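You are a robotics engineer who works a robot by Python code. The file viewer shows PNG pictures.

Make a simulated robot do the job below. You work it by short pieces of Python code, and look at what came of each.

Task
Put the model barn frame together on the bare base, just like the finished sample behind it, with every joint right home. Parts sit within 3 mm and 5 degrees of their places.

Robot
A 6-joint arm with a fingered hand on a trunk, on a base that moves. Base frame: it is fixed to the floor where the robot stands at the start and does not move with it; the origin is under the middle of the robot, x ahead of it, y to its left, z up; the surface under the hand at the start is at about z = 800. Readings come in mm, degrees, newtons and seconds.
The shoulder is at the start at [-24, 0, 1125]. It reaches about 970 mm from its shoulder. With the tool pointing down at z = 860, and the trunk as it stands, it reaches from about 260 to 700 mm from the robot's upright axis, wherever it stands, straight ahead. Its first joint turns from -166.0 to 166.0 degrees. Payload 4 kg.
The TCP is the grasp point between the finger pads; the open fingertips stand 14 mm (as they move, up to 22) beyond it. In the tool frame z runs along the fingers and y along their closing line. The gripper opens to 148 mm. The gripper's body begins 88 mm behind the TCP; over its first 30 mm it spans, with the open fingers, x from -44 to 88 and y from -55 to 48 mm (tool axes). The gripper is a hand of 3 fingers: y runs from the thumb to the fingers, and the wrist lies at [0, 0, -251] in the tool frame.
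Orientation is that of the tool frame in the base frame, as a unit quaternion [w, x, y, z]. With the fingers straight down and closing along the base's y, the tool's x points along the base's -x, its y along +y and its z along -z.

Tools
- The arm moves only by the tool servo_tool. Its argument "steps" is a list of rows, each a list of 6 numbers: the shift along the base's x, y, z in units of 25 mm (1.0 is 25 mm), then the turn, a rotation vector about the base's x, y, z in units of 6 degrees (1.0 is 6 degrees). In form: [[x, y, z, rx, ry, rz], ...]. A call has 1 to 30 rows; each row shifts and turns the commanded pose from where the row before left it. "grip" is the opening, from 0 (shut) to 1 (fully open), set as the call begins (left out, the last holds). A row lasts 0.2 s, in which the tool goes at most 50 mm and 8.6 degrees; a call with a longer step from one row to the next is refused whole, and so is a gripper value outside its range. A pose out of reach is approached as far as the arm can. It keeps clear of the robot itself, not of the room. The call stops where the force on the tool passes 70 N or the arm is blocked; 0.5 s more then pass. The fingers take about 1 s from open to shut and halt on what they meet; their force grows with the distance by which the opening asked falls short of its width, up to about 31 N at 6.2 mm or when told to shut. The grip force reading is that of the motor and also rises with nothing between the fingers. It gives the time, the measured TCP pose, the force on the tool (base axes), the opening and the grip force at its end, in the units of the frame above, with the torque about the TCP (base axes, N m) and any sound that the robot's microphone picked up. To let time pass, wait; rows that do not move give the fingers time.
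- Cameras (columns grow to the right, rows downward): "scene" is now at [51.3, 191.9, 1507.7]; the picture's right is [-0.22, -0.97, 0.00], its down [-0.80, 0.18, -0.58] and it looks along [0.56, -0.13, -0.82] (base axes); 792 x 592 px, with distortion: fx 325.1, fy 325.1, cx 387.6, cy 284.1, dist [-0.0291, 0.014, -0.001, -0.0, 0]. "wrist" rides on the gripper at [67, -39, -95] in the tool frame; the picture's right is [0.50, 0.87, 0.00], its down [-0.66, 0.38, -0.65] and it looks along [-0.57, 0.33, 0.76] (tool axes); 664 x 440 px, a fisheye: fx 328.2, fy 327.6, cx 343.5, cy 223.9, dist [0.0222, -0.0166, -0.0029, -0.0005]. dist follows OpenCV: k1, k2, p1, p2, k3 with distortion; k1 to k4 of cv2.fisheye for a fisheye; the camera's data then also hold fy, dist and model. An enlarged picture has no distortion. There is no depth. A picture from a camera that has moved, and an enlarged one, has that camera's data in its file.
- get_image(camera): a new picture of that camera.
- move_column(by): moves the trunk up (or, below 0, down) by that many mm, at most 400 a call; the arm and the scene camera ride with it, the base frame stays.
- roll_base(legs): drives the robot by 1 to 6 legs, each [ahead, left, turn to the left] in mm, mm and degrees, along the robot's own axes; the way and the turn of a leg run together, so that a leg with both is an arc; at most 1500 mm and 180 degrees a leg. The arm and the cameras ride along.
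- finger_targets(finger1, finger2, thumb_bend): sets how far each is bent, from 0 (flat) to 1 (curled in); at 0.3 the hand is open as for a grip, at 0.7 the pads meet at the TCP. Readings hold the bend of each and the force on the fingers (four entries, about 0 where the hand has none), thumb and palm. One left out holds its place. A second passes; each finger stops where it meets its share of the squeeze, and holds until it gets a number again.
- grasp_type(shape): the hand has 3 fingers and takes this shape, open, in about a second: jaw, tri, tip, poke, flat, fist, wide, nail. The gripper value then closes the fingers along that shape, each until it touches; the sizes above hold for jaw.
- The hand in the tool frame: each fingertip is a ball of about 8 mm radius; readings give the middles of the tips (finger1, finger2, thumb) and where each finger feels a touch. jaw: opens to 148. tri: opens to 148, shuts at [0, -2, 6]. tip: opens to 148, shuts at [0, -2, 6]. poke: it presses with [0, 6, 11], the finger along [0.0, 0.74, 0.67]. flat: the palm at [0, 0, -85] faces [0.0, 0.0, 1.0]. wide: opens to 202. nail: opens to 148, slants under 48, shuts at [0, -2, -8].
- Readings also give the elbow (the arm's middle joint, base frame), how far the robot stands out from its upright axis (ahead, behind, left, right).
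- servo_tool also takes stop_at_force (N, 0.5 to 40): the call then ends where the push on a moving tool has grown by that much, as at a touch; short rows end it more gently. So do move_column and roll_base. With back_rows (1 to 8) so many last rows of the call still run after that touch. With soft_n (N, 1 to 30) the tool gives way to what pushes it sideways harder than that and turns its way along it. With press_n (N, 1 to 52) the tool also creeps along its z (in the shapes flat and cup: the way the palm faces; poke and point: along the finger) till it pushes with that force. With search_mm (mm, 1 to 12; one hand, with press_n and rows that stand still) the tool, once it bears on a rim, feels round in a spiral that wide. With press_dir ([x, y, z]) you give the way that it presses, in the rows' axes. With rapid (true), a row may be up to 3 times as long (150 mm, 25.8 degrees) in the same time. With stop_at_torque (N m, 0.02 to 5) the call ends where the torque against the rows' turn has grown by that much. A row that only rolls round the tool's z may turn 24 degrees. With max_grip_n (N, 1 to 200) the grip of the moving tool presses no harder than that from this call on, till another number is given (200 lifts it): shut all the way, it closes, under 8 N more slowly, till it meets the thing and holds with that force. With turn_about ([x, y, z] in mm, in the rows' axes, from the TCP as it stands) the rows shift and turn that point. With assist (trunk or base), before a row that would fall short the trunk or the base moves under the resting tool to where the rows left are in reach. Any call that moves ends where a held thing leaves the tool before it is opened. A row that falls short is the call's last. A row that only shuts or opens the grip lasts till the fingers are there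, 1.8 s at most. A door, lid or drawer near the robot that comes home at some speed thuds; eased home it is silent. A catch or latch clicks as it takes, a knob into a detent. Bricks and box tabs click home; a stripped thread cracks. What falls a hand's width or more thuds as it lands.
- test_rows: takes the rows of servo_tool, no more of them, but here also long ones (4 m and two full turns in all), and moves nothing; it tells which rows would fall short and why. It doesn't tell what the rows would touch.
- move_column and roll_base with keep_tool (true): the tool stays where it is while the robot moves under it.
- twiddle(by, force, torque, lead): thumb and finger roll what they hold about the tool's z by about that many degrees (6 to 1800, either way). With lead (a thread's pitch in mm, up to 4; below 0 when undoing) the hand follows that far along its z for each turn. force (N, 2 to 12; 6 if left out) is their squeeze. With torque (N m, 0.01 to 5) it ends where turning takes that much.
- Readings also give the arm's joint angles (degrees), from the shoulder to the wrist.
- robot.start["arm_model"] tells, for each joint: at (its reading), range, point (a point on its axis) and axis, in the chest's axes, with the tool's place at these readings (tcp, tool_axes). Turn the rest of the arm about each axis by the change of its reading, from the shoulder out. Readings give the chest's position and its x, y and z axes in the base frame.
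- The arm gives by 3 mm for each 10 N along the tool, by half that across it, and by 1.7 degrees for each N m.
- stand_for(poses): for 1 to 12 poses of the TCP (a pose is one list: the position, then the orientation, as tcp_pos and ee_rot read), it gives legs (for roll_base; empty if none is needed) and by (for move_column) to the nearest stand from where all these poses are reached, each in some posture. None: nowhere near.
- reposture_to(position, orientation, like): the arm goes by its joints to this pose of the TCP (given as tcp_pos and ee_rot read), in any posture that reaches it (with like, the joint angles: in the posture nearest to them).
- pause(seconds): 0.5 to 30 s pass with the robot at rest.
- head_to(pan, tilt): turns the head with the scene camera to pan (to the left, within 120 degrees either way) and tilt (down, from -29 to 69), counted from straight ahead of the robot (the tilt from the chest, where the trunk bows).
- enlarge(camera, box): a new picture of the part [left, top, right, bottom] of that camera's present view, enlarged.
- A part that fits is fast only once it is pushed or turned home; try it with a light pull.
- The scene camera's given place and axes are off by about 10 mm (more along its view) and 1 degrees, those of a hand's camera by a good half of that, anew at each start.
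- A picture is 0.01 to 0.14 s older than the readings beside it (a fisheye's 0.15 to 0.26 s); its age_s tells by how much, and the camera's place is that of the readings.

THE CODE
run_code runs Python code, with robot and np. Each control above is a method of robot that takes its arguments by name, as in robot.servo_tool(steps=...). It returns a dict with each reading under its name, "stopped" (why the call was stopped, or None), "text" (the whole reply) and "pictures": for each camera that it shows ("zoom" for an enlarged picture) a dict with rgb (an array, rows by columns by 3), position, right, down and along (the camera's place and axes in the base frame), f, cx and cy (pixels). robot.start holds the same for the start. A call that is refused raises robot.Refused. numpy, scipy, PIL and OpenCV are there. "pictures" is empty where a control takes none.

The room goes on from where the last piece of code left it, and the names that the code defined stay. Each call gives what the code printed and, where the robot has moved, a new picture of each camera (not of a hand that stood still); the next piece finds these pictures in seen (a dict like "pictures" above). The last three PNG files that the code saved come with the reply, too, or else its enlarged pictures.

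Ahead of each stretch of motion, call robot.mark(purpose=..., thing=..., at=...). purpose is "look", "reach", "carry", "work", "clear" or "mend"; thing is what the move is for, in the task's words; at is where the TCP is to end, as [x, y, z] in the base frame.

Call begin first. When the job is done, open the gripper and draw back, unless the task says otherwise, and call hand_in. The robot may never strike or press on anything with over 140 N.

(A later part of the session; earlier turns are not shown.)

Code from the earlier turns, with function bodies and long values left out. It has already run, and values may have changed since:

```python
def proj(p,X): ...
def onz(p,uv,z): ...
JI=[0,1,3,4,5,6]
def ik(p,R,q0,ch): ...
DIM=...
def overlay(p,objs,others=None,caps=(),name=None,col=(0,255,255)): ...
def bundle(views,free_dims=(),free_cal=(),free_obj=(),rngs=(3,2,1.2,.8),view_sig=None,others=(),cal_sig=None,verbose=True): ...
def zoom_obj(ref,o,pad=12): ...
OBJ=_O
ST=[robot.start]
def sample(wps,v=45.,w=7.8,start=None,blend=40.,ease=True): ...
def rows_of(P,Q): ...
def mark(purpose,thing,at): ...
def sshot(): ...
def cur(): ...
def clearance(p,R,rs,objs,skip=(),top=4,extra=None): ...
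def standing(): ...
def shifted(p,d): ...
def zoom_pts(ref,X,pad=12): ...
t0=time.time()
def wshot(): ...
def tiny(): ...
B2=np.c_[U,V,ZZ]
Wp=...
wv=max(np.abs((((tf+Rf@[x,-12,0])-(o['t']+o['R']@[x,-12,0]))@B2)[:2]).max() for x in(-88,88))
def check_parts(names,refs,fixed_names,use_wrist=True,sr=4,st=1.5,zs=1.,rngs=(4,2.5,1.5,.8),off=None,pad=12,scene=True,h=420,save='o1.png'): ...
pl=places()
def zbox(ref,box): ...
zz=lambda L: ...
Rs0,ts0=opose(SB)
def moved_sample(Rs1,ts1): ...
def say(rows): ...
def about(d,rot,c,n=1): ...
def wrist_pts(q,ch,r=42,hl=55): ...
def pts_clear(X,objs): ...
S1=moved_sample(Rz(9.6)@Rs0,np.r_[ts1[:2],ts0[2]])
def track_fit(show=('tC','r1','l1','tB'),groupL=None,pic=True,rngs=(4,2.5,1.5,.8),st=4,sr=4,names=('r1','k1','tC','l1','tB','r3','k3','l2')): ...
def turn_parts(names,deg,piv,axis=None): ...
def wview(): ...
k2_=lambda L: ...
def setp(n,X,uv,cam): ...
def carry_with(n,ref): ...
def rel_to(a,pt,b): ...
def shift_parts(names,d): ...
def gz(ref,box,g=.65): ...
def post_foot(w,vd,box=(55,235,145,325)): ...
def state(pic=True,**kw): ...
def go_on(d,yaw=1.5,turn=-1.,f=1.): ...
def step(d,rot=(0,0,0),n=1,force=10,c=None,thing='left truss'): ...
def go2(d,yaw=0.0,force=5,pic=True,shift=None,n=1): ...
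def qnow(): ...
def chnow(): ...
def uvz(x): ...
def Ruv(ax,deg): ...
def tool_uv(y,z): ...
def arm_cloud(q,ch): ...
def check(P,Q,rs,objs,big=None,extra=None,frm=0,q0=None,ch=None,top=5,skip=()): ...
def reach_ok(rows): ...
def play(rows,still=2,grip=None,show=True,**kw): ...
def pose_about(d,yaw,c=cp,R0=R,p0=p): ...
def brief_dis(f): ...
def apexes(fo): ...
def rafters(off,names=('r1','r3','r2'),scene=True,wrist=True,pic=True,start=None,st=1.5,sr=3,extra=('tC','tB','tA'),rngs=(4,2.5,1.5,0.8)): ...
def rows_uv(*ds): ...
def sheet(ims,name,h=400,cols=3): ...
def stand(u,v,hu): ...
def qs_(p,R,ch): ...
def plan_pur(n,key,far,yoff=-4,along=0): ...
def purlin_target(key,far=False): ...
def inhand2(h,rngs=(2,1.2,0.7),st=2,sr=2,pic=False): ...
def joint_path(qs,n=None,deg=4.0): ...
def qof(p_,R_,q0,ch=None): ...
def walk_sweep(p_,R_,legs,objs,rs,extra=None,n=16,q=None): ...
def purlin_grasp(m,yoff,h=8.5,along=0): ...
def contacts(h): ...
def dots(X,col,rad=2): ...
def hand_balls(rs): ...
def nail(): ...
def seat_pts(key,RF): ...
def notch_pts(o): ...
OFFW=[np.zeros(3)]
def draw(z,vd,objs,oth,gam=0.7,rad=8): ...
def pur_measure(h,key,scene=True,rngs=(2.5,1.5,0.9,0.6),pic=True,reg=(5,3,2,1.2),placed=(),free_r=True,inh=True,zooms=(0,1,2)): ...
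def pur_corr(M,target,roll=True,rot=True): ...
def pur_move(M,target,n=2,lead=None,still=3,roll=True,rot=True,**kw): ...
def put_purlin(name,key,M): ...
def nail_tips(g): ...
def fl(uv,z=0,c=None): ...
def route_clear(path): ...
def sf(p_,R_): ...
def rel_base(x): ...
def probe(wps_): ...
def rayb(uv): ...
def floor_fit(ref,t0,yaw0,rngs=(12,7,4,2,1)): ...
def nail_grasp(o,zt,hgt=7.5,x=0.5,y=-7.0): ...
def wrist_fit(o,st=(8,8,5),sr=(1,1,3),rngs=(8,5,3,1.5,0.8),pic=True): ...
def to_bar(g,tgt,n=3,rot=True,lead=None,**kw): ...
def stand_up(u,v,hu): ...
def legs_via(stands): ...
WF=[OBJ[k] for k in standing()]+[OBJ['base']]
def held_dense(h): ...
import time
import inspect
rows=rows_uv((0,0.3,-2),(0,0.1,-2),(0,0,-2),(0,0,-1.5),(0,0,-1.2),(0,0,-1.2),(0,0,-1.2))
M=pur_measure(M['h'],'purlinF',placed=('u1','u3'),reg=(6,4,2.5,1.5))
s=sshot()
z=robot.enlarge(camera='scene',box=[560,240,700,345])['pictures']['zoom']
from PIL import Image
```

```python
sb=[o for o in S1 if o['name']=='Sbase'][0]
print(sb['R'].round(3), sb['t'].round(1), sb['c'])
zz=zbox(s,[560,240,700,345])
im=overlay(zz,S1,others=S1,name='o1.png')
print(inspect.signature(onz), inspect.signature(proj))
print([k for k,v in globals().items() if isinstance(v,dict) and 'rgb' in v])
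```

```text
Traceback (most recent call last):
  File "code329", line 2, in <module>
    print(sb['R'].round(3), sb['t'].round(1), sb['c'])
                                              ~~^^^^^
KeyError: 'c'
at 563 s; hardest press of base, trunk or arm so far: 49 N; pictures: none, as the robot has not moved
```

```python
print(sb.keys()); print(sb['R'].round(3), sb['t'].round(1))
zz=zbox(s,[560,240,700,345])
im=overlay(zz,S1,others=S1,name='o1.png')
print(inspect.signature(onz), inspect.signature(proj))
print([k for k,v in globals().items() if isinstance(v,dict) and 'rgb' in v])
print(Rs0.round(3),ts0.round(1))
```

```text
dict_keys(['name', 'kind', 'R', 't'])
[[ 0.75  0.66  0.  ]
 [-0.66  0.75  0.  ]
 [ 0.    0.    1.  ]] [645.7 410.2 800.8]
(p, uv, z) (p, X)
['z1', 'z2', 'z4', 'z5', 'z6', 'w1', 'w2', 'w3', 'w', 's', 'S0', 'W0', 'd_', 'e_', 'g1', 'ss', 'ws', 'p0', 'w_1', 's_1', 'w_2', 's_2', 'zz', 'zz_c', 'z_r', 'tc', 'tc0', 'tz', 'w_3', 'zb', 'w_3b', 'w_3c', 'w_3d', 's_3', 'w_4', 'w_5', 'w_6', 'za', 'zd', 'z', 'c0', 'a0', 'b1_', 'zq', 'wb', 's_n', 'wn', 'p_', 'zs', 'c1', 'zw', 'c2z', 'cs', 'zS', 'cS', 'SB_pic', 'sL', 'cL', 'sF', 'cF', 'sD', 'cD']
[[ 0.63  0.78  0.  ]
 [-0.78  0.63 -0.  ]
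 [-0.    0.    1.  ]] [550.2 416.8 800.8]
at 563 s; hardest press of base, trunk or arm so far: 49 N; pictures: o1.png
```

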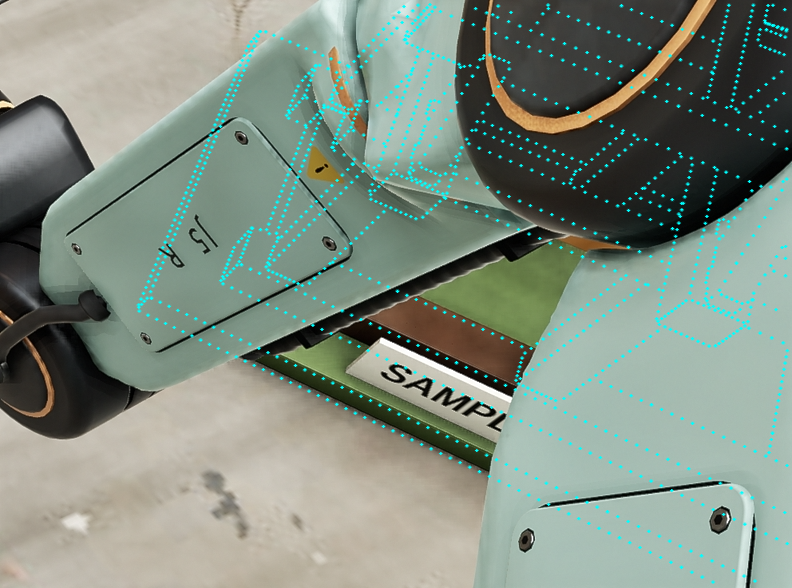

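```python
Rsb,tsb=sb['R'],sb['t']
for uv,zz_ in (((346,371),812.1),((497,441),812.1),((381,339),830),((516,387),830),((381,339),826),((381,339),835)):
    X=onz(zz,uv,zz_); print(uv,zz_,np.round((X-tsb)@Rsb,1))
brief_dis(clearance); brief_dis(nail); brief_dis(check)
print({k:ST[0].get(k) for k in ('grip_width','fingertips','bend')})
tiny()
```

```text
(346, 371) 812.1 [[ 80.5 -61.2  11.3]]
(497, 441) 812.1 [[80.2  1.5 11.3]]
(381, 339) 830 [[ 71.6 -58.6  29.2]]
(516, 387) 830 [[63.9 -4.8 29.2]]
(381, 339) 826 [[ 67.5 -57.1  25.2]]
(381, 339) 835 [[ 76.7 -60.3  34.2]]
clearance : hand_balls rs ()1 <unpack_seque 3> =>nm, C; =>rad, C; R .T <binary_op @> p <binary_op +> =>X; <build_map 0> =>res; extra <pop_jump_if_ to L1> nm 'held' <build_list 1> len extra ()1 <binary_op *> <binary_op +> =>nm; np .r_ X, extra R .T <binary_op @> p <binary_op +> <build_tuple 2> <binary_subsc > =>X; np .r_ rad np .zeros len extra ()1 ()1 <build_tuple 2> <binary_subsc > =>rad; np .array nm <get_iter > <fast_and_cle n> <swap 2> <build_list 0> <swap 2> <get_iter > <for_iter to L3> =>n; any n <build_tuple 1> <code object <genexpr> at 0x7f1d3f488580, file "<string>", line 35> <make_functio > <set_function closure> skip <get_iter > ()0 ()1 <unary_not > <list_append 2> <jump_backwar to L2> <end_for > <pop_top > <swap 2> =>n; ()1 =>m; zip nm, m ()2 <get_iter > <fast_and_cle n> <fast_and_cle k> <swap 3> <build_list 0> <swap 2> <get_iter > <for_iter to L6> <unpack_seque 2> =>n, k; k <pop_jump_if_ to L5> <jump_backwar to L4> n <list_append 2> <jump_backwar to L4> <end_for > <pop_top > =>nm; =>n; =>k; X, m <binary_subsc > =>X, rad; m <binary_subsc > =>rad; X None None <build_slice 2> 2 <build_tuple 2> <binary_subsc > rad <binary_op -> DIM 'zt' <binary_subsc > <binary_op -> =>dd, dd; .argmin ()0 =>i; round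 float dd i <binary_subsc > ()1 1 ()2 nm i <binary_subsc > <build_tuple 2> res 'table' =>; objs <get_iter > <for_iter to L9> =>o; opose o ()1 <unpack_seque 2> =>Ro; =>to; np .linalg .norm to p <binary_op -> ()1 520 <compare_op bool(>)> <pop_jump_if_ to L8> <jump_backwar to L7> sdist model o 'kind' <binary_subsc > DIM ()2 1 <binary_subsc > X to <binary_op -> Ro <binary_op @> ()2 rad <binary_op -> =>dd, dd; .argmin ()0 =>i; round float dd i <binary_subsc > ()1 1 ()2 nm i <binary_subsc > <build_tuple 2> res o 'name' <binary_subsc > =>; <jump_backwar to L7> <end_for > <pop_top > sorted res .items ()0 <code object <lambda> at 0x7f1d3f469a70, file "<string>", line 41> <make_functio > ('key',) ()2 None top <binary_slice > <return_value > <swap 2> <pop_top > <swap 2> =>n; <reraise 0> <swap 2> <pop_top > <swap 3> =>k; =>n; <reraise 0>

nail : dict ST 0 <binary_subsc > 'fingertips' <binary_subsc > ('tips',) ()1 <return_value >

check : ch <pop_jump_if_ to L1> chnow ()0 <jump_forward to L2> ch =>ch, q0; <pop_jump_if_ to L3> qnow ()0 <jump_forward to L4> q0 =>q; <build_map 0> =>best; 0 =>worst; <build_list 0> =>qs; <build_map 0> =>bigc; Q .as_matrix ()0 =>Rm; enumerate zip P Rm ()2 ()1 <get_iter > <for_iter to L14> <unpack_seque 2> =>i; <unpack_seque 2> =>p_; =>R_; ik p_ R_ q, ch ()4 <unpack_seque 2> =>q; =>e; max worst e ()2 =>worst, qs; .append q ()1 <pop_top > i frm <compare_op bool(<)> <pop_jump_if_ to L6> <jump_backwar to L5> callable rs ()1 <pop_jump_if_ to L7> rs i max 1 len P ()1 1 <binary_op -> ()2 <binary_op /> ()1 <jump_forward to L8> rs =>rs_i; clearance p_ R_ rs_i objs 8 extra, skip ('top', 'extra', 'skip') ()7 <get_iter > <for_iter to L11> <unpack_seque 2> =>k; <unpack_seque 2> =>d; =>w_; k best <contains_op 1> <pop_jump_if_ to L10> d best k <binary_subsc > 0 <binary_subsc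 > <compare_op bool(<)> <pop_jump_if_ to L10> <jump_backwar to L9> d w_ i <build_tuple 3> best k =>; <jump_backwar to L9> <end_for > <pop_top > big <pop_jump_if_ to L12> <jump_backwar to L5> arm_cloud q, ch ()2 =>X; pts_clear X big ()2 <unpack_seque 2> =>d; =>k; k bigc <contains_op 1> <pop_jump_if_ to L13> d bigc k <binary_subsc > 0 <binary_subsc > <compare_op bool(<)> <pop_jump_if_ to L13> <jump_backwar to L5> d i <build_tuple 2> bigc k =>; <jump_backwar to L5> <end_for > <pop_top > np .array qs ()1 =>qs; print 'n' len P ()1 'ikerr %.2f' worst <binary_op %> 'q end' qs -1 <binary_subsc > JI <binary_subsc > .round 0 ()1 'min' qs None None <build_slice 2> JI <build_tuple 2> <binary_subsc > .min 0 ()1 .round 0 ()1 'max' qs None None <build_slice 2> JI <build_tuple 2> <binary_subsc > .max 0 ()1 .round 0 ()1 'maxstep' len qs ()1 1 <compare_op bool(>)> <pop_jump_if_ to L15> np .abs np .diff qs 0 ('axis',) ()2 ()1 .max ()0 .round 1 ()1 <jump_forward to L16> 0 ()11 <pop_top > sorted best .items ()0 <code object <lambda> at 0x7f1d3f0e89d0, file "code225", line 31> <make_functio > ('key',) ()2 None top <binary_slice > =>L; print ' hand' L ()2 <pop_top > sorted bigc .items ()0 <code object <lambda> at 0x7f1d3f0e9370, file "code225", line 32> <make_functio > ('key',) ()2 None 2 <binary_slice > =>Lb; big <pop_jump_if_ to L17> print ' arm' Lb ()2 <pop_top > dict L <pop_jump_if_ to L18> L 0 <binary_subsc > 1 <binary_subsc > 0 <binary_subsc > <jump_forward to L19> 99 Lb <pop_jump_if_ to L20> Lb 0 <binary_subsc > 1 <binary_subsc > 0 <binary_subsc > <jump_forward to L21> 99 worst, qs ('hand', 'arm', 'ik', 'qs') ()4 <return_value >

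{'grip_width': 42.3, 'fingertips': [[25.5, 15.0, -8.4], [-25.0, 15.4, -7.5], [0.6, -29.5, -8.1]], 'bend': [0.63, 0.63, 0.51]}
at 563 s; hardest press of base, trunk or arm so far: 49 N; pictures: o1.png
```

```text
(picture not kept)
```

```python
brief_dis(hand_balls)
for rs in (nail(),35):
    nm,C,rad=hand_balls(rs)
    print(rs)
    for n_,c_,r_ in zip(nm,C,rad):
        if n_.startswith(('f1','t','f2')) and not n_.startswith('f2'): print('  ',n_,np.round(c_,0),r_)
    print(sorted(set(nm)))
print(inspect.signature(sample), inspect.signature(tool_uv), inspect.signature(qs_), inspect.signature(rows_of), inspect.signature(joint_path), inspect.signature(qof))
tiny()
```

```text
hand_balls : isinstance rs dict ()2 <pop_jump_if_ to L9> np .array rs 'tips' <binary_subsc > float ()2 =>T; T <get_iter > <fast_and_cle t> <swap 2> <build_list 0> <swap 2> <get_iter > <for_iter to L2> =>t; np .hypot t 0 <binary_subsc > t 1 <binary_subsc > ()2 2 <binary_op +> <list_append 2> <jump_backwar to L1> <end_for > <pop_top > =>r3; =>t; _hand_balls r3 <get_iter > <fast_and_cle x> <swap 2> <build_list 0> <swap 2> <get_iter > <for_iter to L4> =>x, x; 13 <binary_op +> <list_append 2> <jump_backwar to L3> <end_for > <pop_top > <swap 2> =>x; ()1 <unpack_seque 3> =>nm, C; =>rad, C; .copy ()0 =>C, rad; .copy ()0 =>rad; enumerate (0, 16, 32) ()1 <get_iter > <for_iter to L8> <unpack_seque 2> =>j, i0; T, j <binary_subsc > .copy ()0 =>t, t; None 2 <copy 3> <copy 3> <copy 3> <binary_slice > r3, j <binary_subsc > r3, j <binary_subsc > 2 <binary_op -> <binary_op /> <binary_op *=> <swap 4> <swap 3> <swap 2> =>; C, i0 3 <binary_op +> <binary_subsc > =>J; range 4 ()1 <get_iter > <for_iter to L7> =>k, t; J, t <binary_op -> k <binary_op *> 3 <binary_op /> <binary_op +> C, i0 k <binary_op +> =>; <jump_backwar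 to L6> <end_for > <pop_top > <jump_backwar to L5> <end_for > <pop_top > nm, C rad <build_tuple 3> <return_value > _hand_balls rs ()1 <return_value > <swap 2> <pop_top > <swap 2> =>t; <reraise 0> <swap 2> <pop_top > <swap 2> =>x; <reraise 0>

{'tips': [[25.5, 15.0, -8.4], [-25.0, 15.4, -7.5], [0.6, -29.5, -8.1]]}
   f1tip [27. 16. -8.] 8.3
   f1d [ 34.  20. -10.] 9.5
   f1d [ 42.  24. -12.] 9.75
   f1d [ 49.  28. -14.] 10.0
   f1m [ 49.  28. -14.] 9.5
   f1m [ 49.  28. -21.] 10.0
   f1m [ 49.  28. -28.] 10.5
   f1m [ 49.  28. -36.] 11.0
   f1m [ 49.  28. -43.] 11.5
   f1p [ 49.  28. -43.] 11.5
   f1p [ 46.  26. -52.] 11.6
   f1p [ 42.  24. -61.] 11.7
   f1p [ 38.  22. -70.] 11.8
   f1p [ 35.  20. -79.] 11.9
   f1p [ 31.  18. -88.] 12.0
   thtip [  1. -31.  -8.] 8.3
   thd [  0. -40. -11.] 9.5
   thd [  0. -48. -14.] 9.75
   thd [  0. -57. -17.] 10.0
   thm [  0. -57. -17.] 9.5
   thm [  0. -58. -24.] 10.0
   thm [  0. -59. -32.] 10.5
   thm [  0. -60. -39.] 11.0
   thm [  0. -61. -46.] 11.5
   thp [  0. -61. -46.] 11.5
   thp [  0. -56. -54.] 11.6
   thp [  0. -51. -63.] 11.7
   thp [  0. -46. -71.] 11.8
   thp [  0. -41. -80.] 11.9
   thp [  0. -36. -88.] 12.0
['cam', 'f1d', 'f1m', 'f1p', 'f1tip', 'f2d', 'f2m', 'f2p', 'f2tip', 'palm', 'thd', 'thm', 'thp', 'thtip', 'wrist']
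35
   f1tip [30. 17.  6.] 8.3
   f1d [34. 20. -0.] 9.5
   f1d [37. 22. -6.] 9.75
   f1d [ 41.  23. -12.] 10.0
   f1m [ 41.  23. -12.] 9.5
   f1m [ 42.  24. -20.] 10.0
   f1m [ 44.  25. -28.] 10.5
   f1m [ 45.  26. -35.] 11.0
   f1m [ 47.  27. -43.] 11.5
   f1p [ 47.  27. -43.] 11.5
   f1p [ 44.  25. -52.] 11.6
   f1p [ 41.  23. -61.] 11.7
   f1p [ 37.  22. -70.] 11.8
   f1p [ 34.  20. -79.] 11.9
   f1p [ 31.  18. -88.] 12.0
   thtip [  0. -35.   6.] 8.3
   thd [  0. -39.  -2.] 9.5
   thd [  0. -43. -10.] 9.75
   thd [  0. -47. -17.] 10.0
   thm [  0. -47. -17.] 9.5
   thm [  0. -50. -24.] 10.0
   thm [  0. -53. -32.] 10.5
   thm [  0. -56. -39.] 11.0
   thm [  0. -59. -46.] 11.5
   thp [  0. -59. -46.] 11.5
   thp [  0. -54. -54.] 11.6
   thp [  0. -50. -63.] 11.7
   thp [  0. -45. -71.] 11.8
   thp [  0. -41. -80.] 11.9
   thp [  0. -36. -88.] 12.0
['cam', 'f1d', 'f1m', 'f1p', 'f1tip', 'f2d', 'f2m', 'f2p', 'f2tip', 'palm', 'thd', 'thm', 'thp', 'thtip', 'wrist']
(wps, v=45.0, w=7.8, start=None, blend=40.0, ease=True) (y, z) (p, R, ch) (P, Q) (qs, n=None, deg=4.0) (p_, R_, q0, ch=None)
at 563 s; hardest press of base, trunk or arm so far: 49 N; pictures: o1.png
```

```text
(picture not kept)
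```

```python
def uv2(x): return uvz(x)[:2]
def ang_of(Rm): d=(B2.T@Rm[:,1]); return np.arctan2(d[1],d[0])
c_now,th_now=uv2(tsb),ang_of(Rsb); c_org,th_org=uv2(ts0),ang_of(Rs0)
print(c_now,np.degrees(th_now),c_org,np.degrees(th_org))
def rot2(t): return np.array([[np.cos(t),-np.sin(t)],[np.sin(t),np.cos(t)]])
def push_sim(c0,th0,a0,pend,cc,mu,n=200):
    c=c0.copy(); th=th0; a=a0
    p=c+rot2(th)@np.array([a,-108.]); dp=(pend-p)/n; worst=0
    for i in range(n):
        v=rot2(-th)@dp; r=np.array([a,-100.]); j=np.array([-r[1],r[0]])
        K=np.eye(2)+np.outer(j,j)/cc**2
        f=np.linalg.solve(K,v); worst=max(worst,abs(f[0]/f[1]))
        if abs(f[0])>mu*f[1]:
            f=np.array([np.sign(f[0])*mu,1.]); f*=v[1]/(K@f)[1]; a+=v[0]-(K@f)[0]
        c=c+rot2(th)@f; th+=j@f/cc**2
    return c,th,a,worst
for a0 in (30,40,50,60,70):
    pend=c_org+rot2(th_org)@np.array([a0,-108.])
    for mu in (0.6,1.0):
        print(a0,mu,[ (np.round(c-c_org,0).tolist(),round(np.degrees(th-th_org),1),round(w,2)) for c,th,a,w in (push_sim(c_now,th_now,a0,pend,cc,mu) for cc in (70,95,120))])
# gap between the sample in its first place and my frame
for nm_,(c,th) in (('now',(c_now,th_now)),('org',(c_org,th_org))):
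    print(nm_,[np.round(c+rot2(th)@np.array(k),0).tolist() for k in ((150,-100),(-150,-100),(-150,100),(150,100))])
tiny()
```

```text
[736.4 207.1] 31.745897255323435 [646.8 241. ] 22.14589725532344
30 0.6 [([30.0, 14.0], np.float64(-13.1), np.float64(0.79)), ([24.0, 11.0], np.float64(-5.8), np.float64(0.87)), ([22.0, 9.0], np.float64(-1.2), np.float64(0.91))]
30 1.0 [([25.0, 15.0], np.float64(-16.9), np.float64(0.89)), ([14.0, 10.0], np.float64(-10.3), np.float64(0.99)), ([7.0, 5.0], np.float64(-5.3), np.float64(1.04))]
40 0.6 [([24.0, 13.0], np.float64(-9.0), np.float64(0.73)), ([22.0, 10.0], np.float64(-2.8), np.float64(0.81)), ([20.0, 8.0], np.float64(1.0), np.float64(0.87))]
40 1.0 [([18.0, 14.0], np.float64(-13.2), np.float64(0.84)), ([10.0, 9.0], np.float64(-7.6), np.float64(0.96)), ([4.0, 4.0], np.float64(-3.4), np.float64(1.02))]
50 0.6 [([21.0, 11.0], np.float64(-4.6), np.float64(0.69)), ([20.0, 8.0], np.float64(0.3), np.float64(0.77)), ([20.0, 6.0], np.float64(3.2), np.float64(0.84))]
50 1.0 [([12.0, 12.0], np.float64(-9.4), np.float64(0.84)), ([5.0, 6.0], np.float64(-4.9), np.float64(0.95)), ([1.0, 2.0], np.float64(-1.4), np.float64(1.01))]
60 0.6 [([19.0, 8.0], np.float64(-0.2), np.float64(0.72)), ([20.0, 6.0], np.float64(3.3), np.float64(0.79)), ([20.0, 4.0], np.float64(5.3), np.float64(0.85))]
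60 1.0 [([7.0, 9.0], np.float64(-5.9), np.float64(0.86)), ([2.0, 3.0], np.float64(-2.4), np.float64(0.96)), ([-2.0, -1.0], np.float64(0.4), np.float64(1.02))]
70 0.6 [([19.0, 4.0], np.float64(4.0), np.float64(0.8)), ([20.0, 3.0], np.float64(6.2), np.float64(0.86)), ([21.0, 2.0], np.float64(7.4), np.float64(0.91))]
70 1.0 [([2.0, 4.0], np.float64(-2.7), np.float64(0.9)), ([-1.0, -0.0], np.float64(-0.1), np.float64(0.99)), ([-3.0, -4.0], np.float64(2.2), np.float64(1.04))]
now [[917.0, 201.0], [661.0, 43.0], [556.0, 213.0], [811.0, 371.0]]
org [[823.0, 205.0], [546.0, 92.0], [470.0, 277.0], [748.0, 390.0]]
at 563 s; hardest press of base, trunk or arm so far: 49 N; pictures: o1.png
```

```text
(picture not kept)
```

```python
from scipy.spatial.transform import Rotation as Rot_
a0=70.
ps_uv=c_now+rot2(th_now)@np.array([a0,-108.]); pe_uv=c_org+rot2(th_org)@np.array([a0,-108.])
S0m=moved_sample(Rs0,ts0)
def Rpush(yaw,lean,roll):
    d=np.array([np.cos(np.radians(yaw)),np.sin(np.radians(yaw)),0]); l=np.radians(lean)
    z=np.sin(l)*d+np.array([0,0,-np.cos(l)]); y=-np.cos(l)*d+np.array([0,0,-np.sin(l)])
    Rm=B2@np.c_[np.cross(y,z),y,z]
    return Rm@Rot_.from_euler('z',roll,degrees=True).as_matrix()
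def tip_of(r,Rm):
    nm,C,rad=hand_balls(r); idx=[i for i,n in enumerate(nm) if n.endswith('tip')]
    bdir=-Rsb[:,0]
    i=max([i for i in idx if nm[i]!='thtip'],key=lambda i:(Rm@C[i])@bdir)
    return nm[i],C[i]
res=[]
qn=qnow(); chn=chnow()
for r in (82,20):
  for yaw in (135,145,155,165):
    for lean in (40,50,60):
      for roll in (-30,-15,0,15,30):
        Rm=Rpush(yaw,lean,roll); n_,ct=tip_of(r,Rm)
        out=[]; 
        for puv,Sm in ((ps_uv,S1),(pe_uv,S0m)):
            p_=Wp(puv[0],puv[1],811.0)-Rm@ct
            cl=clearance(p_,Rm,r,Sm,skip=(n_[:2]+'tip',n_[:2]+'d'),top=3)
            q,e=ik(p_,Rm,qn,chn)
            out.append((cl,q[JI],e))
        res.append((r,yaw,lean,roll,n_,out))
for r in (82,20):
    L=[x for x in res if x[0]==r]
    L.sort(key=lambda x:-min(o[0][0][1][0] for o in x[5]))
    for x in L[:12]: print(x[:5],[(o[0][:2],np.round(o[1]).tolist(),round(o[2],1)) for o in x[5]])
tiny()
```

```text
(82, 145, 60, 30, 'f1tip') [([('SplateF', (6.2, 'thtip')), ('SpurlinF', (9.7, 'thd'))], [45.0, 49.0, 107.0, 126.0, 52.0, 51.0], 0.0), ([('SplateF', (4.3, 'thtip')), ('SpurlinF', (10.6, 'thd'))], [35.0, 51.0, 98.0, 133.0, 43.0, 54.0], 0.0)]
(82, 155, 60, 30, 'f1tip') [([('SplateF', (4.3, 'thtip')), ('SpurlinF', (10.7, 'thd'))], [48.0, 50.0, 103.0, 111.0, 55.0, 56.0], 0.0), ([('StieM', (3.5, 'thtip')), ('SplateF', (4.2, 'thtip'))], [38.0, 52.0, 95.0, 117.0, 48.0, 61.0], 0.0)]
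(82, 165, 40, 0, 'f1tip') [([('table', (1.9, 'f2tip')), ('StieL', (2.6, 'cam'))], [44.0, 47.0, 100.0, 85.0, 40.0, 44.0], 0.0), ([('table', (1.9, 'f2tip')), ('StieL', (1.9, 'cam'))], [35.0, 50.0, 90.0, 82.0, 35.0, 57.0], 0.0)]
(82, 165, 60, 0, 'f1tip') [([('table', (1.9, 'f2tip')), ('StieM', (6.9, 'thd'))], [51.0, 54.0, 103.0, 101.0, 60.0, 22.0], 0.0), ([('table', (1.9, 'f2tip')), ('StieL', (13.2, 'cam'))], [40.0, 55.0, 96.0, 108.0, 54.0, 28.0], 0.0)]
(82, 165, 50, 0, 'f1tip') [([('table', (1.9, 'f2tip')), ('StieL', (4.2, 'cam'))], [48.0, 50.0, 102.0, 95.0, 50.0, 31.0], 0.0), ([('StieL', (0.1, 'cam')), ('table', (1.9, 'f2tip'))], [38.0, 52.0, 94.0, 98.0, 44.0, 39.0], 0.0)]
(82, 155, 60, 0, 'f1tip') [([('StieM', (-3.0, 'thd')), ('table', (1.9, 'f2tip'))], [48.0, 52.0, 108.0, 116.0, 57.0, 18.0], 0.0), ([('table', (1.9, 'f2tip')), ('StieM', (6.4, 'thd'))], [37.0, 53.0, 100.0, 123.0, 50.0, 23.0], 0.0)]
(82, 155, 50, 0, 'f1tip') [([('StieM', (-3.4, 'thm')), ('table', (1.9, 'f2tip'))], [45.0, 48.0, 107.0, 110.0, 45.0, 27.0], 0.0), ([('table', (1.9, 'f2tip')), ('StieL', (4.3, 'cam'))], [35.0, 50.0, 97.0, 113.0, 38.0, 35.0], 0.0)]
(82, 155, 40, 0, 'f1tip') [([('StieM', (-4.2, 'thm')), ('SplateF', (0.1, 'thd'))], [42.0, 46.0, 103.0, 97.0, 34.0, 43.0], 0.0), ([('table', (1.9, 'f2tip')), ('StieL', (2.6, 'cam'))], [32.0, 49.0, 92.0, 93.0, 28.0, 56.0], 0.0)]
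(82, 165, 60, 30, 'f1tip') [([('StieM', (3.2, 'thtip')), ('SplateF', (4.2, 'thtip'))], [51.0, 53.0, 97.0, 97.0, 59.0, 60.0], 0.0), ([('StieM', (-4.8, 'thtip')), ('SpostFM', (0.6, 'thtip'))], [41.0, 54.0, 89.0, 102.0, 53.0, 66.0], 0.0)]
(82, 145, 50, 30, 'f1tip') [([('StieL', (0.9, 'cam')), ('SplateF', (4.5, 'thd'))], [43.0, 46.0, 103.0, 116.0, 38.0, 63.0], 0.0), ([('StieL', (-6.1, 'cam')), ('SrafterL', (-0.7, 'cam'))], [33.0, 49.0, 93.0, 119.0, 30.0, 70.0], 0.0)]
(82, 145, 60, 0, 'f1tip') [([('StieM', (-8.6, 'thd')), ('SrafterM', (-1.2, 'thd'))], [44.0, 50.0, 112.0, 131.0, 55.0, 14.0], 0.0), ([('StieM', (-3.4, 'thd')), ('table', (1.9, 'f2tip'))], [33.0, 52.0, 103.0, 140.0, 47.0, 18.0], 0.0)]
(82, 135, 60, 15, 'f1tip') [([('SplateF', (0.0, 'thtip')), ('StieM', (0.3, 'thtip'))], [40.0, 48.0, 112.0, 145.0, 51.0, 29.0], 0.0), ([('StieM', (-8.7, 'thtip')), ('SpostFM', (-3.4, 'thtip'))], [30.0, 50.0, 102.0, 154.0, 42.0, 29.0], 0.0)]
(20, 145, 40, 15, 'f1tip') [([('table', (7.3, 'f1m')), ('Sbase', (7.4, 'f2tip'))], [45.0, 50.0, 99.0, 102.0, 31.0, 59.0], 0.0), ([('table', (7.3, 'f1m')), ('Sbase', (9.5, 'f1m'))], [36.0, 52.0, 89.0, 98.0, 25.0, 72.0], 0.0)]
(20, 155, 40, 15, 'f1tip') [([('table', (7.3, 'f1m')), ('Sbase', (9.4, 'f1m'))], [47.0, 51.0, 95.0, 88.0, 37.0, 63.0], 0.0), ([('Sbase', (6.3, 'f1m')), ('table', (7.3, 'f1m'))], [38.0, 54.0, 85.0, 85.0, 31.0, 75.0], 0.0)]
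(20, 155, 40, 30, 'f1tip') [([('Sbase', (5.6, 'thtip')), ('table', (5.9, 'f1m'))], [47.0, 52.0, 94.0, 87.0, 37.0, 79.0], 0.0), ([('StieL', (4.6, 'thp')), ('table', (5.9, 'f1m'))], [38.0, 54.0, 84.0, 84.0, 32.0, 92.0], 0.0)]
(20, 145, 50, 15, 'f1tip') [([('table', (4.0, 'f1m')), ('Sbase', (8.7, 'f2tip'))], [47.0, 52.0, 103.0, 117.0, 43.0, 42.0], 0.0), ([('table', (4.0, 'f1m')), ('Sbase', (9.5, 'f1m'))], [37.0, 54.0, 94.0, 121.0, 35.0, 48.0], 0.0)]
(20, 155, 50, 15, 'f1tip') [([('table', (4.0, 'f1m')), ('Sbase', (9.5, 'f1m'))], [50.0, 54.0, 97.0, 101.0, 46.0, 48.0], 0.0), ([('table', (4.0, 'f1m')), ('Sbase', (6.1, 'f1m'))], [40.0, 56.0, 89.0, 105.0, 40.0, 55.0], 0.0)]
(20, 135, 50, 15, 'f1tip') [([('Sbase', (3.3, 'f2tip')), ('table', (4.0, 'f1m'))], [44.0, 50.0, 107.0, 133.0, 40.0, 37.0], 0.0), ([('table', (4.0, 'f1m')), ('Sbase', (8.4, 'f2tip'))], [34.0, 53.0, 97.0, 140.0, 31.0, 39.0], 0.0)]
(20, 165, 50, 15, 'f1tip') [([('table', (4.0, 'f1m')), ('Sbase', (6.1, 'f1m'))], [52.0, 57.0, 90.0, 88.0, 51.0, 53.0], 0.0), ([('Sbase', (2.5, 'f1m')), ('table', (4.0, 'f1m'))], [42.0, 59.0, 83.0, 90.0, 46.0, 60.0], 0.0)]
(20, 145, 50, 30, 'f1tip') [([('table', (2.3, 'f1m')), ('Sbase', (7.2, 'f2tip'))], [48.0, 52.0, 102.0, 116.0, 42.0, 58.0], 0.0), ([('table', (2.3, 'f1m')), ('Sbase', (10.6, 'thtip'))], [37.0, 54.0, 93.0, 120.0, 35.0, 64.0], 0.0)]
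(20, 155, 50, 30, 'f1tip') [([('table', (2.3, 'f1m')), ('Sbase', (10.7, 'thtip'))], [50.0, 54.0, 96.0, 100.0, 46.0, 64.0], 0.0), ([('table', (2.3, 'f1m')), ('Sbase', (9.0, 'f1m'))], [40.0, 56.0, 88.0, 103.0, 40.0, 71.0], 0.0)]
(20, 165, 40, 30, 'f1tip') [([('StieL', (4.5, 'thp')), ('table', (5.9, 'f1m'))], [49.0, 54.0, 88.0, 76.0, 43.0, 81.0], 0.0), ([('StieL', (2.3, 'thp')), ('Sbase', (5.7, 'f1m'))], [40.0, 57.0, 79.0, 73.0, 39.0, 93.0], 0.0)]
(20, 165, 50, 30, 'f1tip') [([('table', (2.3, 'f1m')), ('Sbase', (8.9, 'f1m'))], [52.0, 57.0, 89.0, 87.0, 51.0, 69.0], 0.0), ([('table', (2.3, 'f1m')), ('Sbase', (5.5, 'f1m'))], [42.0, 59.0, 82.0, 89.0, 46.0, 77.0], 0.0)]
(20, 135, 40, 15, 'f1tip') [([('Sbase', (1.9, 'f2tip')), ('table', (7.3, 'f1m'))], [43.0, 48.0, 102.0, 118.0, 26.0, 53.0], 0.0), ([('Sbase', (7.1, 'f2tip')), ('table', (7.3, 'f1m'))], [33.0, 51.0, 92.0, 115.0, 18.0, 65.0], 0.0)]
at 563 s; hardest press of base, trunk or arm so far: 49 N; pictures: o1.png
```

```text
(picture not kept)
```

```python
RP=Rpush(145,44,12); n_,ct=tip_of(20,RP); print(n_,ct)
b_now=rot2(th_now)@np.array([0,1.]); a_now=rot2(th_now)@np.array([1.,0])
hv=ps_uv-30*b_now+10*a_now
pH=Wp(hv[0],hv[1],850.)-RP@ct
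p,R=cur(); pu=uvz(p); print(pu.round(1), uvz(pH).round(1))
WF2=[o for o in WF if o['name']!='u2']+[OBJ['u2']]
print([o['name'] for o in WF])
# first leg: straight back
P1=np.array([p+B2@np.array(d) for d in ((0,0,0),(2.5,0,0.3),(5,0,0.6),(11,0,1.5),(17,0,2.5),(27,0,4),(37,0,6),(60,0,10))])
Q1=Rot_.from_matrix(np.array([R]*len(P1)))
off=OFFW[0]
check(P1+off,Q1,nail(),WF2+S1,big=S1)
for i in range(len(P1)): print(i,clearance(P1[i]+off,R,nail(),WF2,top=3))
brief_dis(sample)
tiny()
```

```text
f1tip [17.32 10.    6.  ]
[ 450.6 -134.3  969. ] [864.  122.8 863.6]
['pA', 'tA', 'pB', 'k1', 'k2', 'pC', 'pD', 'pE', 'pF', 'k3', 'l1', 'l2', 'tB', 'tC', 'u1', 'r1', 'r2', 'r3', 'u3', 'base']
n 8 ikerr 0.00 q end [ 13.  48. 112. 132.  82.  11.] min [  8.  48. 102. 132.  77.  11.] max [ 13.  52. 112. 136.  82.  14.] maxstep 3.5
 hand [('u2', (4.7, 'f1tip', 2)), ('l1', (7.1, 'f2d', 0)), ('r3', (9.3, 'thtip', 0)), ('tB', (11.0, 'f2tip', 0)), ('pD', (20.2, 'f2tip', 0))]
 arm [('StieR', (125.0, 0))]
0 [('u2', (5.3, 'f1tip')), ('l1', (7.1, 'f2d')), ('r3', (9.3, 'thtip'))]
1 [('u2', (5.0, 'f1tip')), ('l1', (7.4, 'f2d')), ('r3', (11.0, 'thtip'))]
2 [('u2', (4.7, 'f1tip')), ('l1', (7.7, 'f2d')), ('tB', (11.3, 'f2tip'))]
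3 [('u2', (5.5, 'f1tip')), ('l1', (9.0, 'f1d')), ('tB', (11.8, 'f2tip'))]
4 [('u2', (8.5, 'f1tip')), ('l1', (11.3, 'f1d')), ('tB', (12.4, 'f2tip'))]
5 [('tB', (13.3, 'f2tip')), ('r3', (13.5, 'f2tip')), ('u2', (16.3, 'f1tip'))]
6 [('r3', (13.9, 'f2tip')), ('tB', (14.6, 'f2tip')), ('u2', (25.2, 'f1tip'))]
7 [('tB', (20.8, 'f2tip')), ('r3', (21.7, 'f2tip')), ('tC', (39.5, 'f1d'))]
sample : dense wps, start blend ()3 <unpack_seque 2> =>P, Q; np .maximum np .linalg .norm np .diff P 0 ('axis',) ()2 1 ('axis',) ()2 v <binary_op /> np .degrees Q 1 None <binary_slice > Q None -1 <binary_slice > .inv ()0 <binary_op *> .magnitude ()0 ()1 w <binary_op /> ()2 =>ds; np .r_ 0 np .cumsum ds 1e-09 <binary_op +> ()1 <build_tuple 2> <binary_subsc > =>s, s; -1 <binary_subsc > =>T; ease <pop_jump_if_ to L1> T 2.2 <compare_op bool(>)> <pop_jump_if_ to L1> int np .ceil T 1.8 <binary_op +> 1e-06 <binary_op -> ()1 ()1 =>n; np .ones n ()1 =>wt; 0.45 wt 0 =>; 0.3 wt -1 =>; min wt -2 <binary_subsc > 0.65 ()2 wt -2 =>; min wt 1 <binary_subsc > 0.8 ()2 wt 1 =>; <jump_forward to L2> np .ones max 1 int np .ceil T 1e-06 <binary_op -> ()1 ()1 ()2 ()1 =>wt; np .r_ 0 np .cumsum wt ()1 <build_tuple 2> <binary_subsc > wt .sum ()0 <binary_op /> T <binary_op *> =>u, T; u -1 =>; np .stack range 3 ()1 <get_iter > <fast_and_cle k> <swap 2> <build_list 0> <swap 2> <get_iter > <for_iter to L4> =>k; np .interp u, s P None None <build_slice 2> k <build_tuple 2> <binary_subsc > ()3 <list_append 2> <jump_backwar to L3> <end_for > <pop_top > <swap 2> =>k; 1 ()2 Slerp s, Q ()2 np .clip u 0 T ()3 ()1 <build_tuple 2> <return_value > <swap 2> <pop_top > <swap 2> =>k; <reraise 0>
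at 563 s; hardest press of base, trunk or arm so far: 49 N; pictures: o1.png
```

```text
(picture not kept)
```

```python
WF=WF2
first=[(5,0,0),(12,0,0),(20,0,2)]
p1=p+B2@np.sum(first,axis=0)
def Rmix(Ra,Rb,t): 
    return Ra@Rot_.from_rotvec(t*Rot_.from_matrix(Ra.T@Rb).as_rotvec()).as_matrix()
wps=[(Wp(560,-130,975),R),(Wp(700,-75,955),Rmix(R,RP,0.55)),(Wp(845,55,890),RP),(pH,RP)]
P,Q=sample(wps,v=40,w=6,start=(p1,R),blend=60)
rows=rows_uv(*first)+rows_of(P,Q)
print(len(rows)); print(np.round([uvz(x) for x in P],0).tolist())
c=check(P+off,Q,nail(),WF+S1,big=S1)
c=check(P+off,Q,nail(),S1,big=WF)
print(c['qs'][:,JI].round(0))
print(reach_ok(rows))
tiny()
```

```text
19
[[488.0, -134.0, 971.0], [505.0, -133.0, 972.0], [536.0, -130.0, 973.0], [574.0, -122.0, 972.0], [604.0, -112.0, 969.0], [628.0, -103.0, 965.0], [653.0, -94.0, 962.0], [677.0, -83.0, 958.0], [703.0, -67.0, 951.0], [732.0, -46.0, 941.0], [760.0, -22.0, 928.0], [787.0, 3.0, 916.0], [814.0, 28.0, 904.0], [837.0, 57.0, 890.0], [855.0, 89.0, 877.0], [861.0, 112.0, 868.0], [864.0, 123.0, 864.0]]
n 17 ikerr 0.00 q end [ 49.  44. 108. 107.  37.  47.] min [ 11.  32. 108. 107.  37.   9.] max [ 49.  50. 134. 133.  84.  47.] maxstep 5.9
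 hand [('tB', (11.9, 'f2tip', 0)), ('r3', (13.5, 'f2tip', 0)), ('StieL', (21.9, 'thm', 16)), ('l1', (23.7, 'f1d', 0)), ('u2', (26.4, 'f1tip', 0))]
 arm [('StieR', (129.9, 0)), ('SrafterL', (166.1, 16))]
n 17 ikerr 0.00 q end [ 49.  44. 108. 107.  37.  47.] min [ 11.  32. 108. 107.  37.   9.] max [ 49.  50. 134. 133.  84.  47.] maxstep 5.9
 hand [('StieL', (21.9, 'thm', 16)), ('SrafterL', (27.4, 'thm', 16)), ('SplateF', (31.1, 'thd', 16)), ('StieM', (31.7, 'thd', 14)), ('table', (34.7, 'f1d', 16))]
 arm [('r3', (183.9, 0)), ('tC', (441.5, 13))]
[[ 11.  50. 108. 133.  80.  12.]
 [ 13.  49. 110. 132.  82.  11.]
 [ 16.  48. 114. 130.  84.   9.]
 [ 19.  45. 120. 129.  83.   9.]
 [ 22.  42. 125. 129.  81.  10.]
 [ 24.  40. 128. 130.  77.  12.]
 [ 26.  37. 131. 131.  73.  14.]
 [ 28.  34. 133. 131.  68.  16.]
 [ 31.  33. 134. 131.  63.  19.]
 [ 34.  32. 133. 129.  58.  22.]
 [ 37.  32. 132. 127.  53.  25.]
 [ 40.  33. 129. 125.  48.  29.]
 [ 43.  34. 126. 121.  43.  33.]
 [ 45.  36. 121. 117.  40.  38.]
 [ 47.  39. 115. 112.  37.  43.]
 [ 48.  42. 111. 109.  37.  46.]
 [ 49.  44. 108. 107.  37.  47.]]
 test_rows: every row is in reach
fingertips at the last pose, as now be
True
at 563 s; hardest press of base, trunk or arm so far: 49 N; pictures: scene, wrist, o1.png
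```

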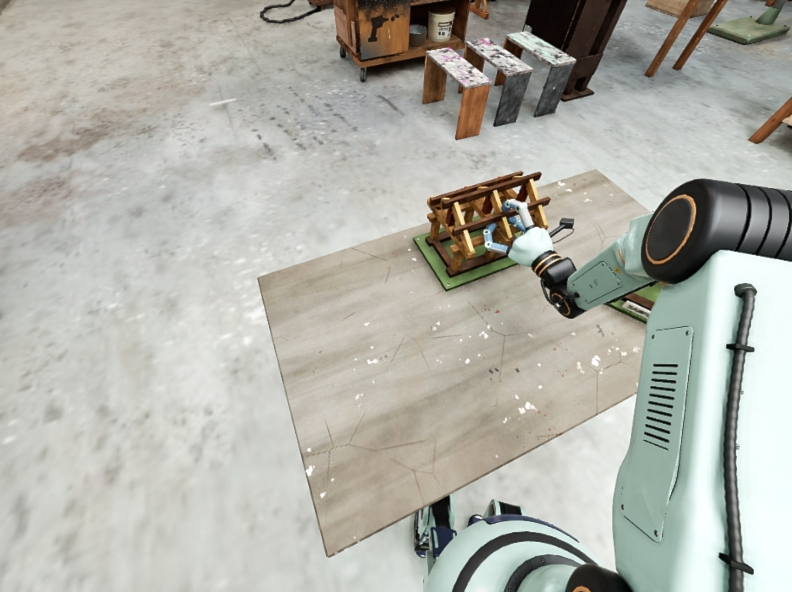

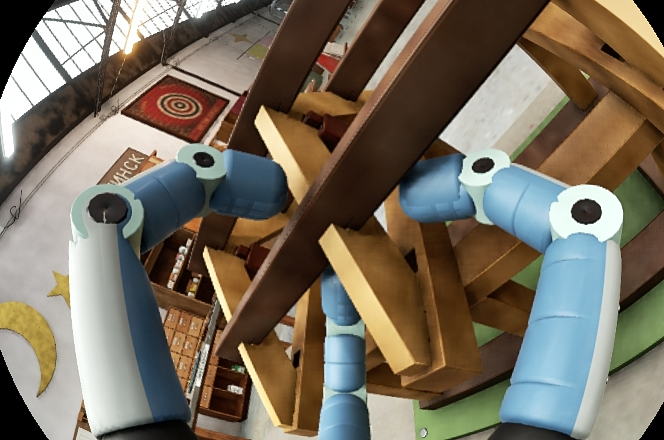

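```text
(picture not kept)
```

```python
rows=rows_uv((5,0,0),(12,0,0),(22,0,2),(30,1,2),(26,2,1),(12,1,0))
mark('clear','last purlin',p+B2@np.array([107,4,5.]))
if reach_ok(rows): play(rows,still=1)
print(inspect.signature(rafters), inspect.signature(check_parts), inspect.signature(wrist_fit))
brief_dis(rafters)
tiny()
```

```text
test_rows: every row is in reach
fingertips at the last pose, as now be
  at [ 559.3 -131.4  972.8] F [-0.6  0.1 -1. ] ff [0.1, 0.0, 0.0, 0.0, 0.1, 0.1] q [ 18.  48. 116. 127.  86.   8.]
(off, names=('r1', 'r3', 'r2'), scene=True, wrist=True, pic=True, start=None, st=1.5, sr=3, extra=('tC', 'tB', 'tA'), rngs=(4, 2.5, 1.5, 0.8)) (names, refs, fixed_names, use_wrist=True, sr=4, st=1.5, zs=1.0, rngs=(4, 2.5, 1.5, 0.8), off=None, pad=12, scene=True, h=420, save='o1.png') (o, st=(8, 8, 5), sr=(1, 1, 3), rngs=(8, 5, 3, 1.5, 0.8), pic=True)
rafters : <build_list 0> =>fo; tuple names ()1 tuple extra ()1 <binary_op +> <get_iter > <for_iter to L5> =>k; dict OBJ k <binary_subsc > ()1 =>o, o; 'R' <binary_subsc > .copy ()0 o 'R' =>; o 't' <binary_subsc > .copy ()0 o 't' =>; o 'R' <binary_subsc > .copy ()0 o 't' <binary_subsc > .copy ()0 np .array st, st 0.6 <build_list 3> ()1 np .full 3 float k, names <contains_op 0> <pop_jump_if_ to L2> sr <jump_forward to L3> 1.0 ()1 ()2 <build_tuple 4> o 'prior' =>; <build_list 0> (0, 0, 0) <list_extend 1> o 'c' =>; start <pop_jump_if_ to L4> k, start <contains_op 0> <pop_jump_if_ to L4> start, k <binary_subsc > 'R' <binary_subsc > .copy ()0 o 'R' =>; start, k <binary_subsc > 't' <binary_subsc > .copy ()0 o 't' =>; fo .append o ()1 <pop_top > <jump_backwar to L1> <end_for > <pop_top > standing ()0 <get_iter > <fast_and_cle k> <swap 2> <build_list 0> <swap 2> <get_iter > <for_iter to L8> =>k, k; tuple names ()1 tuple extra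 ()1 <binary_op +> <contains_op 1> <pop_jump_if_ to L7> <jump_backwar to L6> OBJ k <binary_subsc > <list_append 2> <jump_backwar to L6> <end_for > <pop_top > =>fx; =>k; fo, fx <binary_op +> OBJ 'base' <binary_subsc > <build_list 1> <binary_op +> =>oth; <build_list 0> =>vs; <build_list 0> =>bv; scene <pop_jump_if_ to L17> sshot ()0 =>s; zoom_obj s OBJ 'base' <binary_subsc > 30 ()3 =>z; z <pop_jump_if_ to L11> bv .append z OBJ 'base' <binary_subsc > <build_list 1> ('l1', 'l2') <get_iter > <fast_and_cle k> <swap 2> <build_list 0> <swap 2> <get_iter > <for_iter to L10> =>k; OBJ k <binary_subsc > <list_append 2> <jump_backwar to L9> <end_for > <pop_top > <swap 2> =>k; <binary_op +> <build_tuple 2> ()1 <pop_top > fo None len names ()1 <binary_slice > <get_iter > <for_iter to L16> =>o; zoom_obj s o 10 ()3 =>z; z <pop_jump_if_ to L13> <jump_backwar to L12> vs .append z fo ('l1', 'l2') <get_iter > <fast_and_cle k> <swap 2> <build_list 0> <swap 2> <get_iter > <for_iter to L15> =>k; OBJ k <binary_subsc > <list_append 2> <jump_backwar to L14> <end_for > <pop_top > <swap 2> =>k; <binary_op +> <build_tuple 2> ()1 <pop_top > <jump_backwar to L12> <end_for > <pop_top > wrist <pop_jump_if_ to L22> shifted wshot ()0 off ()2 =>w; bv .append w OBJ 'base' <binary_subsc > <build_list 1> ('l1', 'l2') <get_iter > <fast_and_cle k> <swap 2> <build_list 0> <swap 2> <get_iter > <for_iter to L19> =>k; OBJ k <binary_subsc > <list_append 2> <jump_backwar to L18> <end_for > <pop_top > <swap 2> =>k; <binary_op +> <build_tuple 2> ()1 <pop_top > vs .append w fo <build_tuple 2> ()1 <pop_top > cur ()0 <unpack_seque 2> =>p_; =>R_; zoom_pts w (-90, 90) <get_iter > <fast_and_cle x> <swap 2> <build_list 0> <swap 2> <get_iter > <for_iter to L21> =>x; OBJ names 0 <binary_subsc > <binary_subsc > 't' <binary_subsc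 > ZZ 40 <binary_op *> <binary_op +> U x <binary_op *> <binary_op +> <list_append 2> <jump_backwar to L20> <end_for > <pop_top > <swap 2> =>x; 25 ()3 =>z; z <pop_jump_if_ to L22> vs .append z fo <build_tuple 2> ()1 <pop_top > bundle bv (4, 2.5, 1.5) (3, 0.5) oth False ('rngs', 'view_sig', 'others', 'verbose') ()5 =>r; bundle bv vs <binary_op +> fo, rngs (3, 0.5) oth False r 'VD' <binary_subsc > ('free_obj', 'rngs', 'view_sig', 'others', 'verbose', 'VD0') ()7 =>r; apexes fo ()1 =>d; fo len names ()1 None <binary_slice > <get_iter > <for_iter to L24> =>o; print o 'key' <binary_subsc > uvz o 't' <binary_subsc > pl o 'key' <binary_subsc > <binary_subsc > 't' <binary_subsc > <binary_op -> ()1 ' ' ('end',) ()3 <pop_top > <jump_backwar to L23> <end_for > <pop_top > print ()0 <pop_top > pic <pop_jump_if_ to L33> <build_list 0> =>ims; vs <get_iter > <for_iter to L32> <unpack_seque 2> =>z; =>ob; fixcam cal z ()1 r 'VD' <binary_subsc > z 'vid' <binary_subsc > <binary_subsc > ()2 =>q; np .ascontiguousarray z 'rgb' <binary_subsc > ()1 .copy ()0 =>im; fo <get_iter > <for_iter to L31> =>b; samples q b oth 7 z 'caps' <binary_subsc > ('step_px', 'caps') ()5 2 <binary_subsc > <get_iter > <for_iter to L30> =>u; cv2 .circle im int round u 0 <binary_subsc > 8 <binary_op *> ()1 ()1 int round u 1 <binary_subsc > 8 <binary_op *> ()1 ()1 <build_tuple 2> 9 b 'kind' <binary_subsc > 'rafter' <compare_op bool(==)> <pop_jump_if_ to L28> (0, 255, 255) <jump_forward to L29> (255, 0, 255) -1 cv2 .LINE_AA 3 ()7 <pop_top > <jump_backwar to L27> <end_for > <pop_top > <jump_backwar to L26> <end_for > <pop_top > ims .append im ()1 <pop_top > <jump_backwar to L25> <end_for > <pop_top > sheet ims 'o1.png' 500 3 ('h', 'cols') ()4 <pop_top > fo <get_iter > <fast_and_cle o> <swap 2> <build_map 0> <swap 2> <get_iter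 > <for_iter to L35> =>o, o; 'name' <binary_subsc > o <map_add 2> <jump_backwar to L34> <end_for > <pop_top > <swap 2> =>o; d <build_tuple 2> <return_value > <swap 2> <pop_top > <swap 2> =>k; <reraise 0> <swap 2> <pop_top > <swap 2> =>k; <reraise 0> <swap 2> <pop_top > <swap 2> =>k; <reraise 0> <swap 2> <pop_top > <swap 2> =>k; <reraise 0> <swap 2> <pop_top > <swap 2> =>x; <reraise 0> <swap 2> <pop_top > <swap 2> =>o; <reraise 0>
at 564 s; hardest press of base, trunk or arm so far: 49 N; pictures: scene, wrist, o1.png
```

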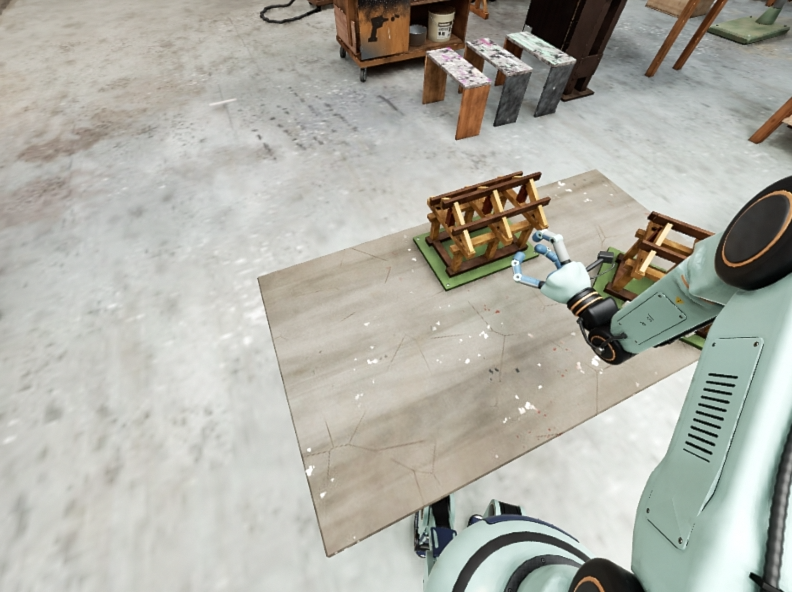

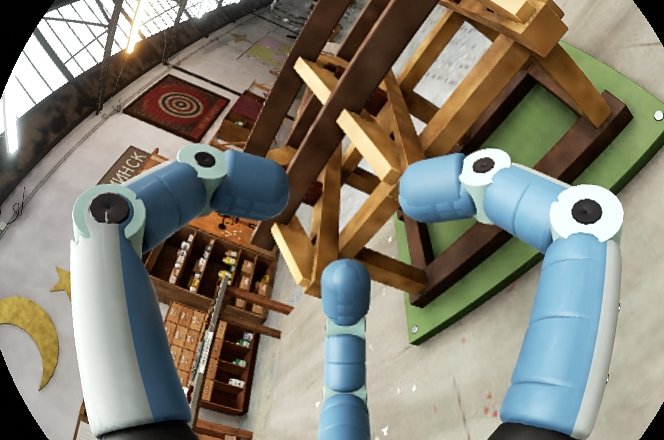

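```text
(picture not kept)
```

```python
def all_views(wrist=True):
    vs=[]; s=sshot()
    zb=zoom_obj(s,OBJ['base'],30); 
    cen=OBJ['base']['t']
    sv=[zb]
    for v_ in (-105,0,105):
        for z_ in (850,960):
            z=zoom_pts(s,[Wp(403+du,-137+v_,z_+dz) for du in (-95,95) for dz in (-45,45)],10)
            if z is not None: sv.append(z)
    wv=[]
    if wrist:
        w=shifted(wshot(),OFFW[0]); wv=[w]
        for v_ in (-105,0,105):
            for (u_,z_) in ((463,835),(480,920),(430,985),(345,900)):
                try: z=zoom_pts(w,[Wp(u_,-137+v_,z_)],42)
                except Exception as e: z=None
                if z is not None: wv.append(z)
    return sv,wv
def fit_all(sv,wv,st=1.5,sr=1.5):
    fo=[]
    for k in standing():
        o=dict(OBJ[k]); o['R']=o['R'].copy(); o['t']=o['t'].copy(); o['c']=[0,0,0]
        o['prior']=(o['R'].copy(),o['t'].copy(),np.full(3,st),np.full(3,sr)); fo.append(o)
    oth=fo+[OBJ['base']]
    bv=[(sv[0],oth)]+([(wv[0],oth)] if wv else [])
    r=bundle(bv,rngs=(5,3,1.5),view_sig=(4,0.7),others=oth,verbose=False)
    r=bundle([(z,oth) for z in sv+wv],free_obj=fo,rngs=(2.5,1.5,0.8),view_sig=(4,0.7),others=oth,verbose=False,VD0=r['VD'])
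    for o in fo:
        P_=pl[o['key']]; d=uvz(o['t']-P_['t'])
        A=np.abs(o['R'].T@P_['R']); ang=np.degrees(np.arccos(np.clip(A.max(1),0,1))).max()
        print('%-3s %-8s'%(o['name'],o['key']),d.round(1),'ang %.1f'%ang)
    return fo,r
print(standing())
t0=time.time(); sv,wv=all_views(); print(len(sv),len(wv))
sheet([z['rgb'] for z in wv[1:]],'o2.png',h=360,cols=4)
sheet([z['rgb'] for z in sv[1:]],'o1.png',h=480,cols=3)
fo,r=fit_all(sv,wv); print(time.time()-t0)
```

```text
['pA', 'tA', 'pB', 'k1', 'k2', 'pC', 'pD', 'pE', 'pF', 'k3', 'l1', 'l2', 'tB', 'tC', 'u1', 'u2', 'r1', 'r2', 'r3', 'u3']
Traceback (most recent call last):
  File "code338", line 34, in <module>
    t0=time.time(); sv,wv=all_views(); print(len(sv),len(wv))
                          ~~~~~~~~~^^
  File "code338", line 4, in all_views
    cen=OBJ['base']['t']
        ~~~~~~~~~~~^^^^^
KeyError: 't'
at 564 s; hardest press of base, trunk or arm so far: 49 N; pictures: 2657_zoom.png
```

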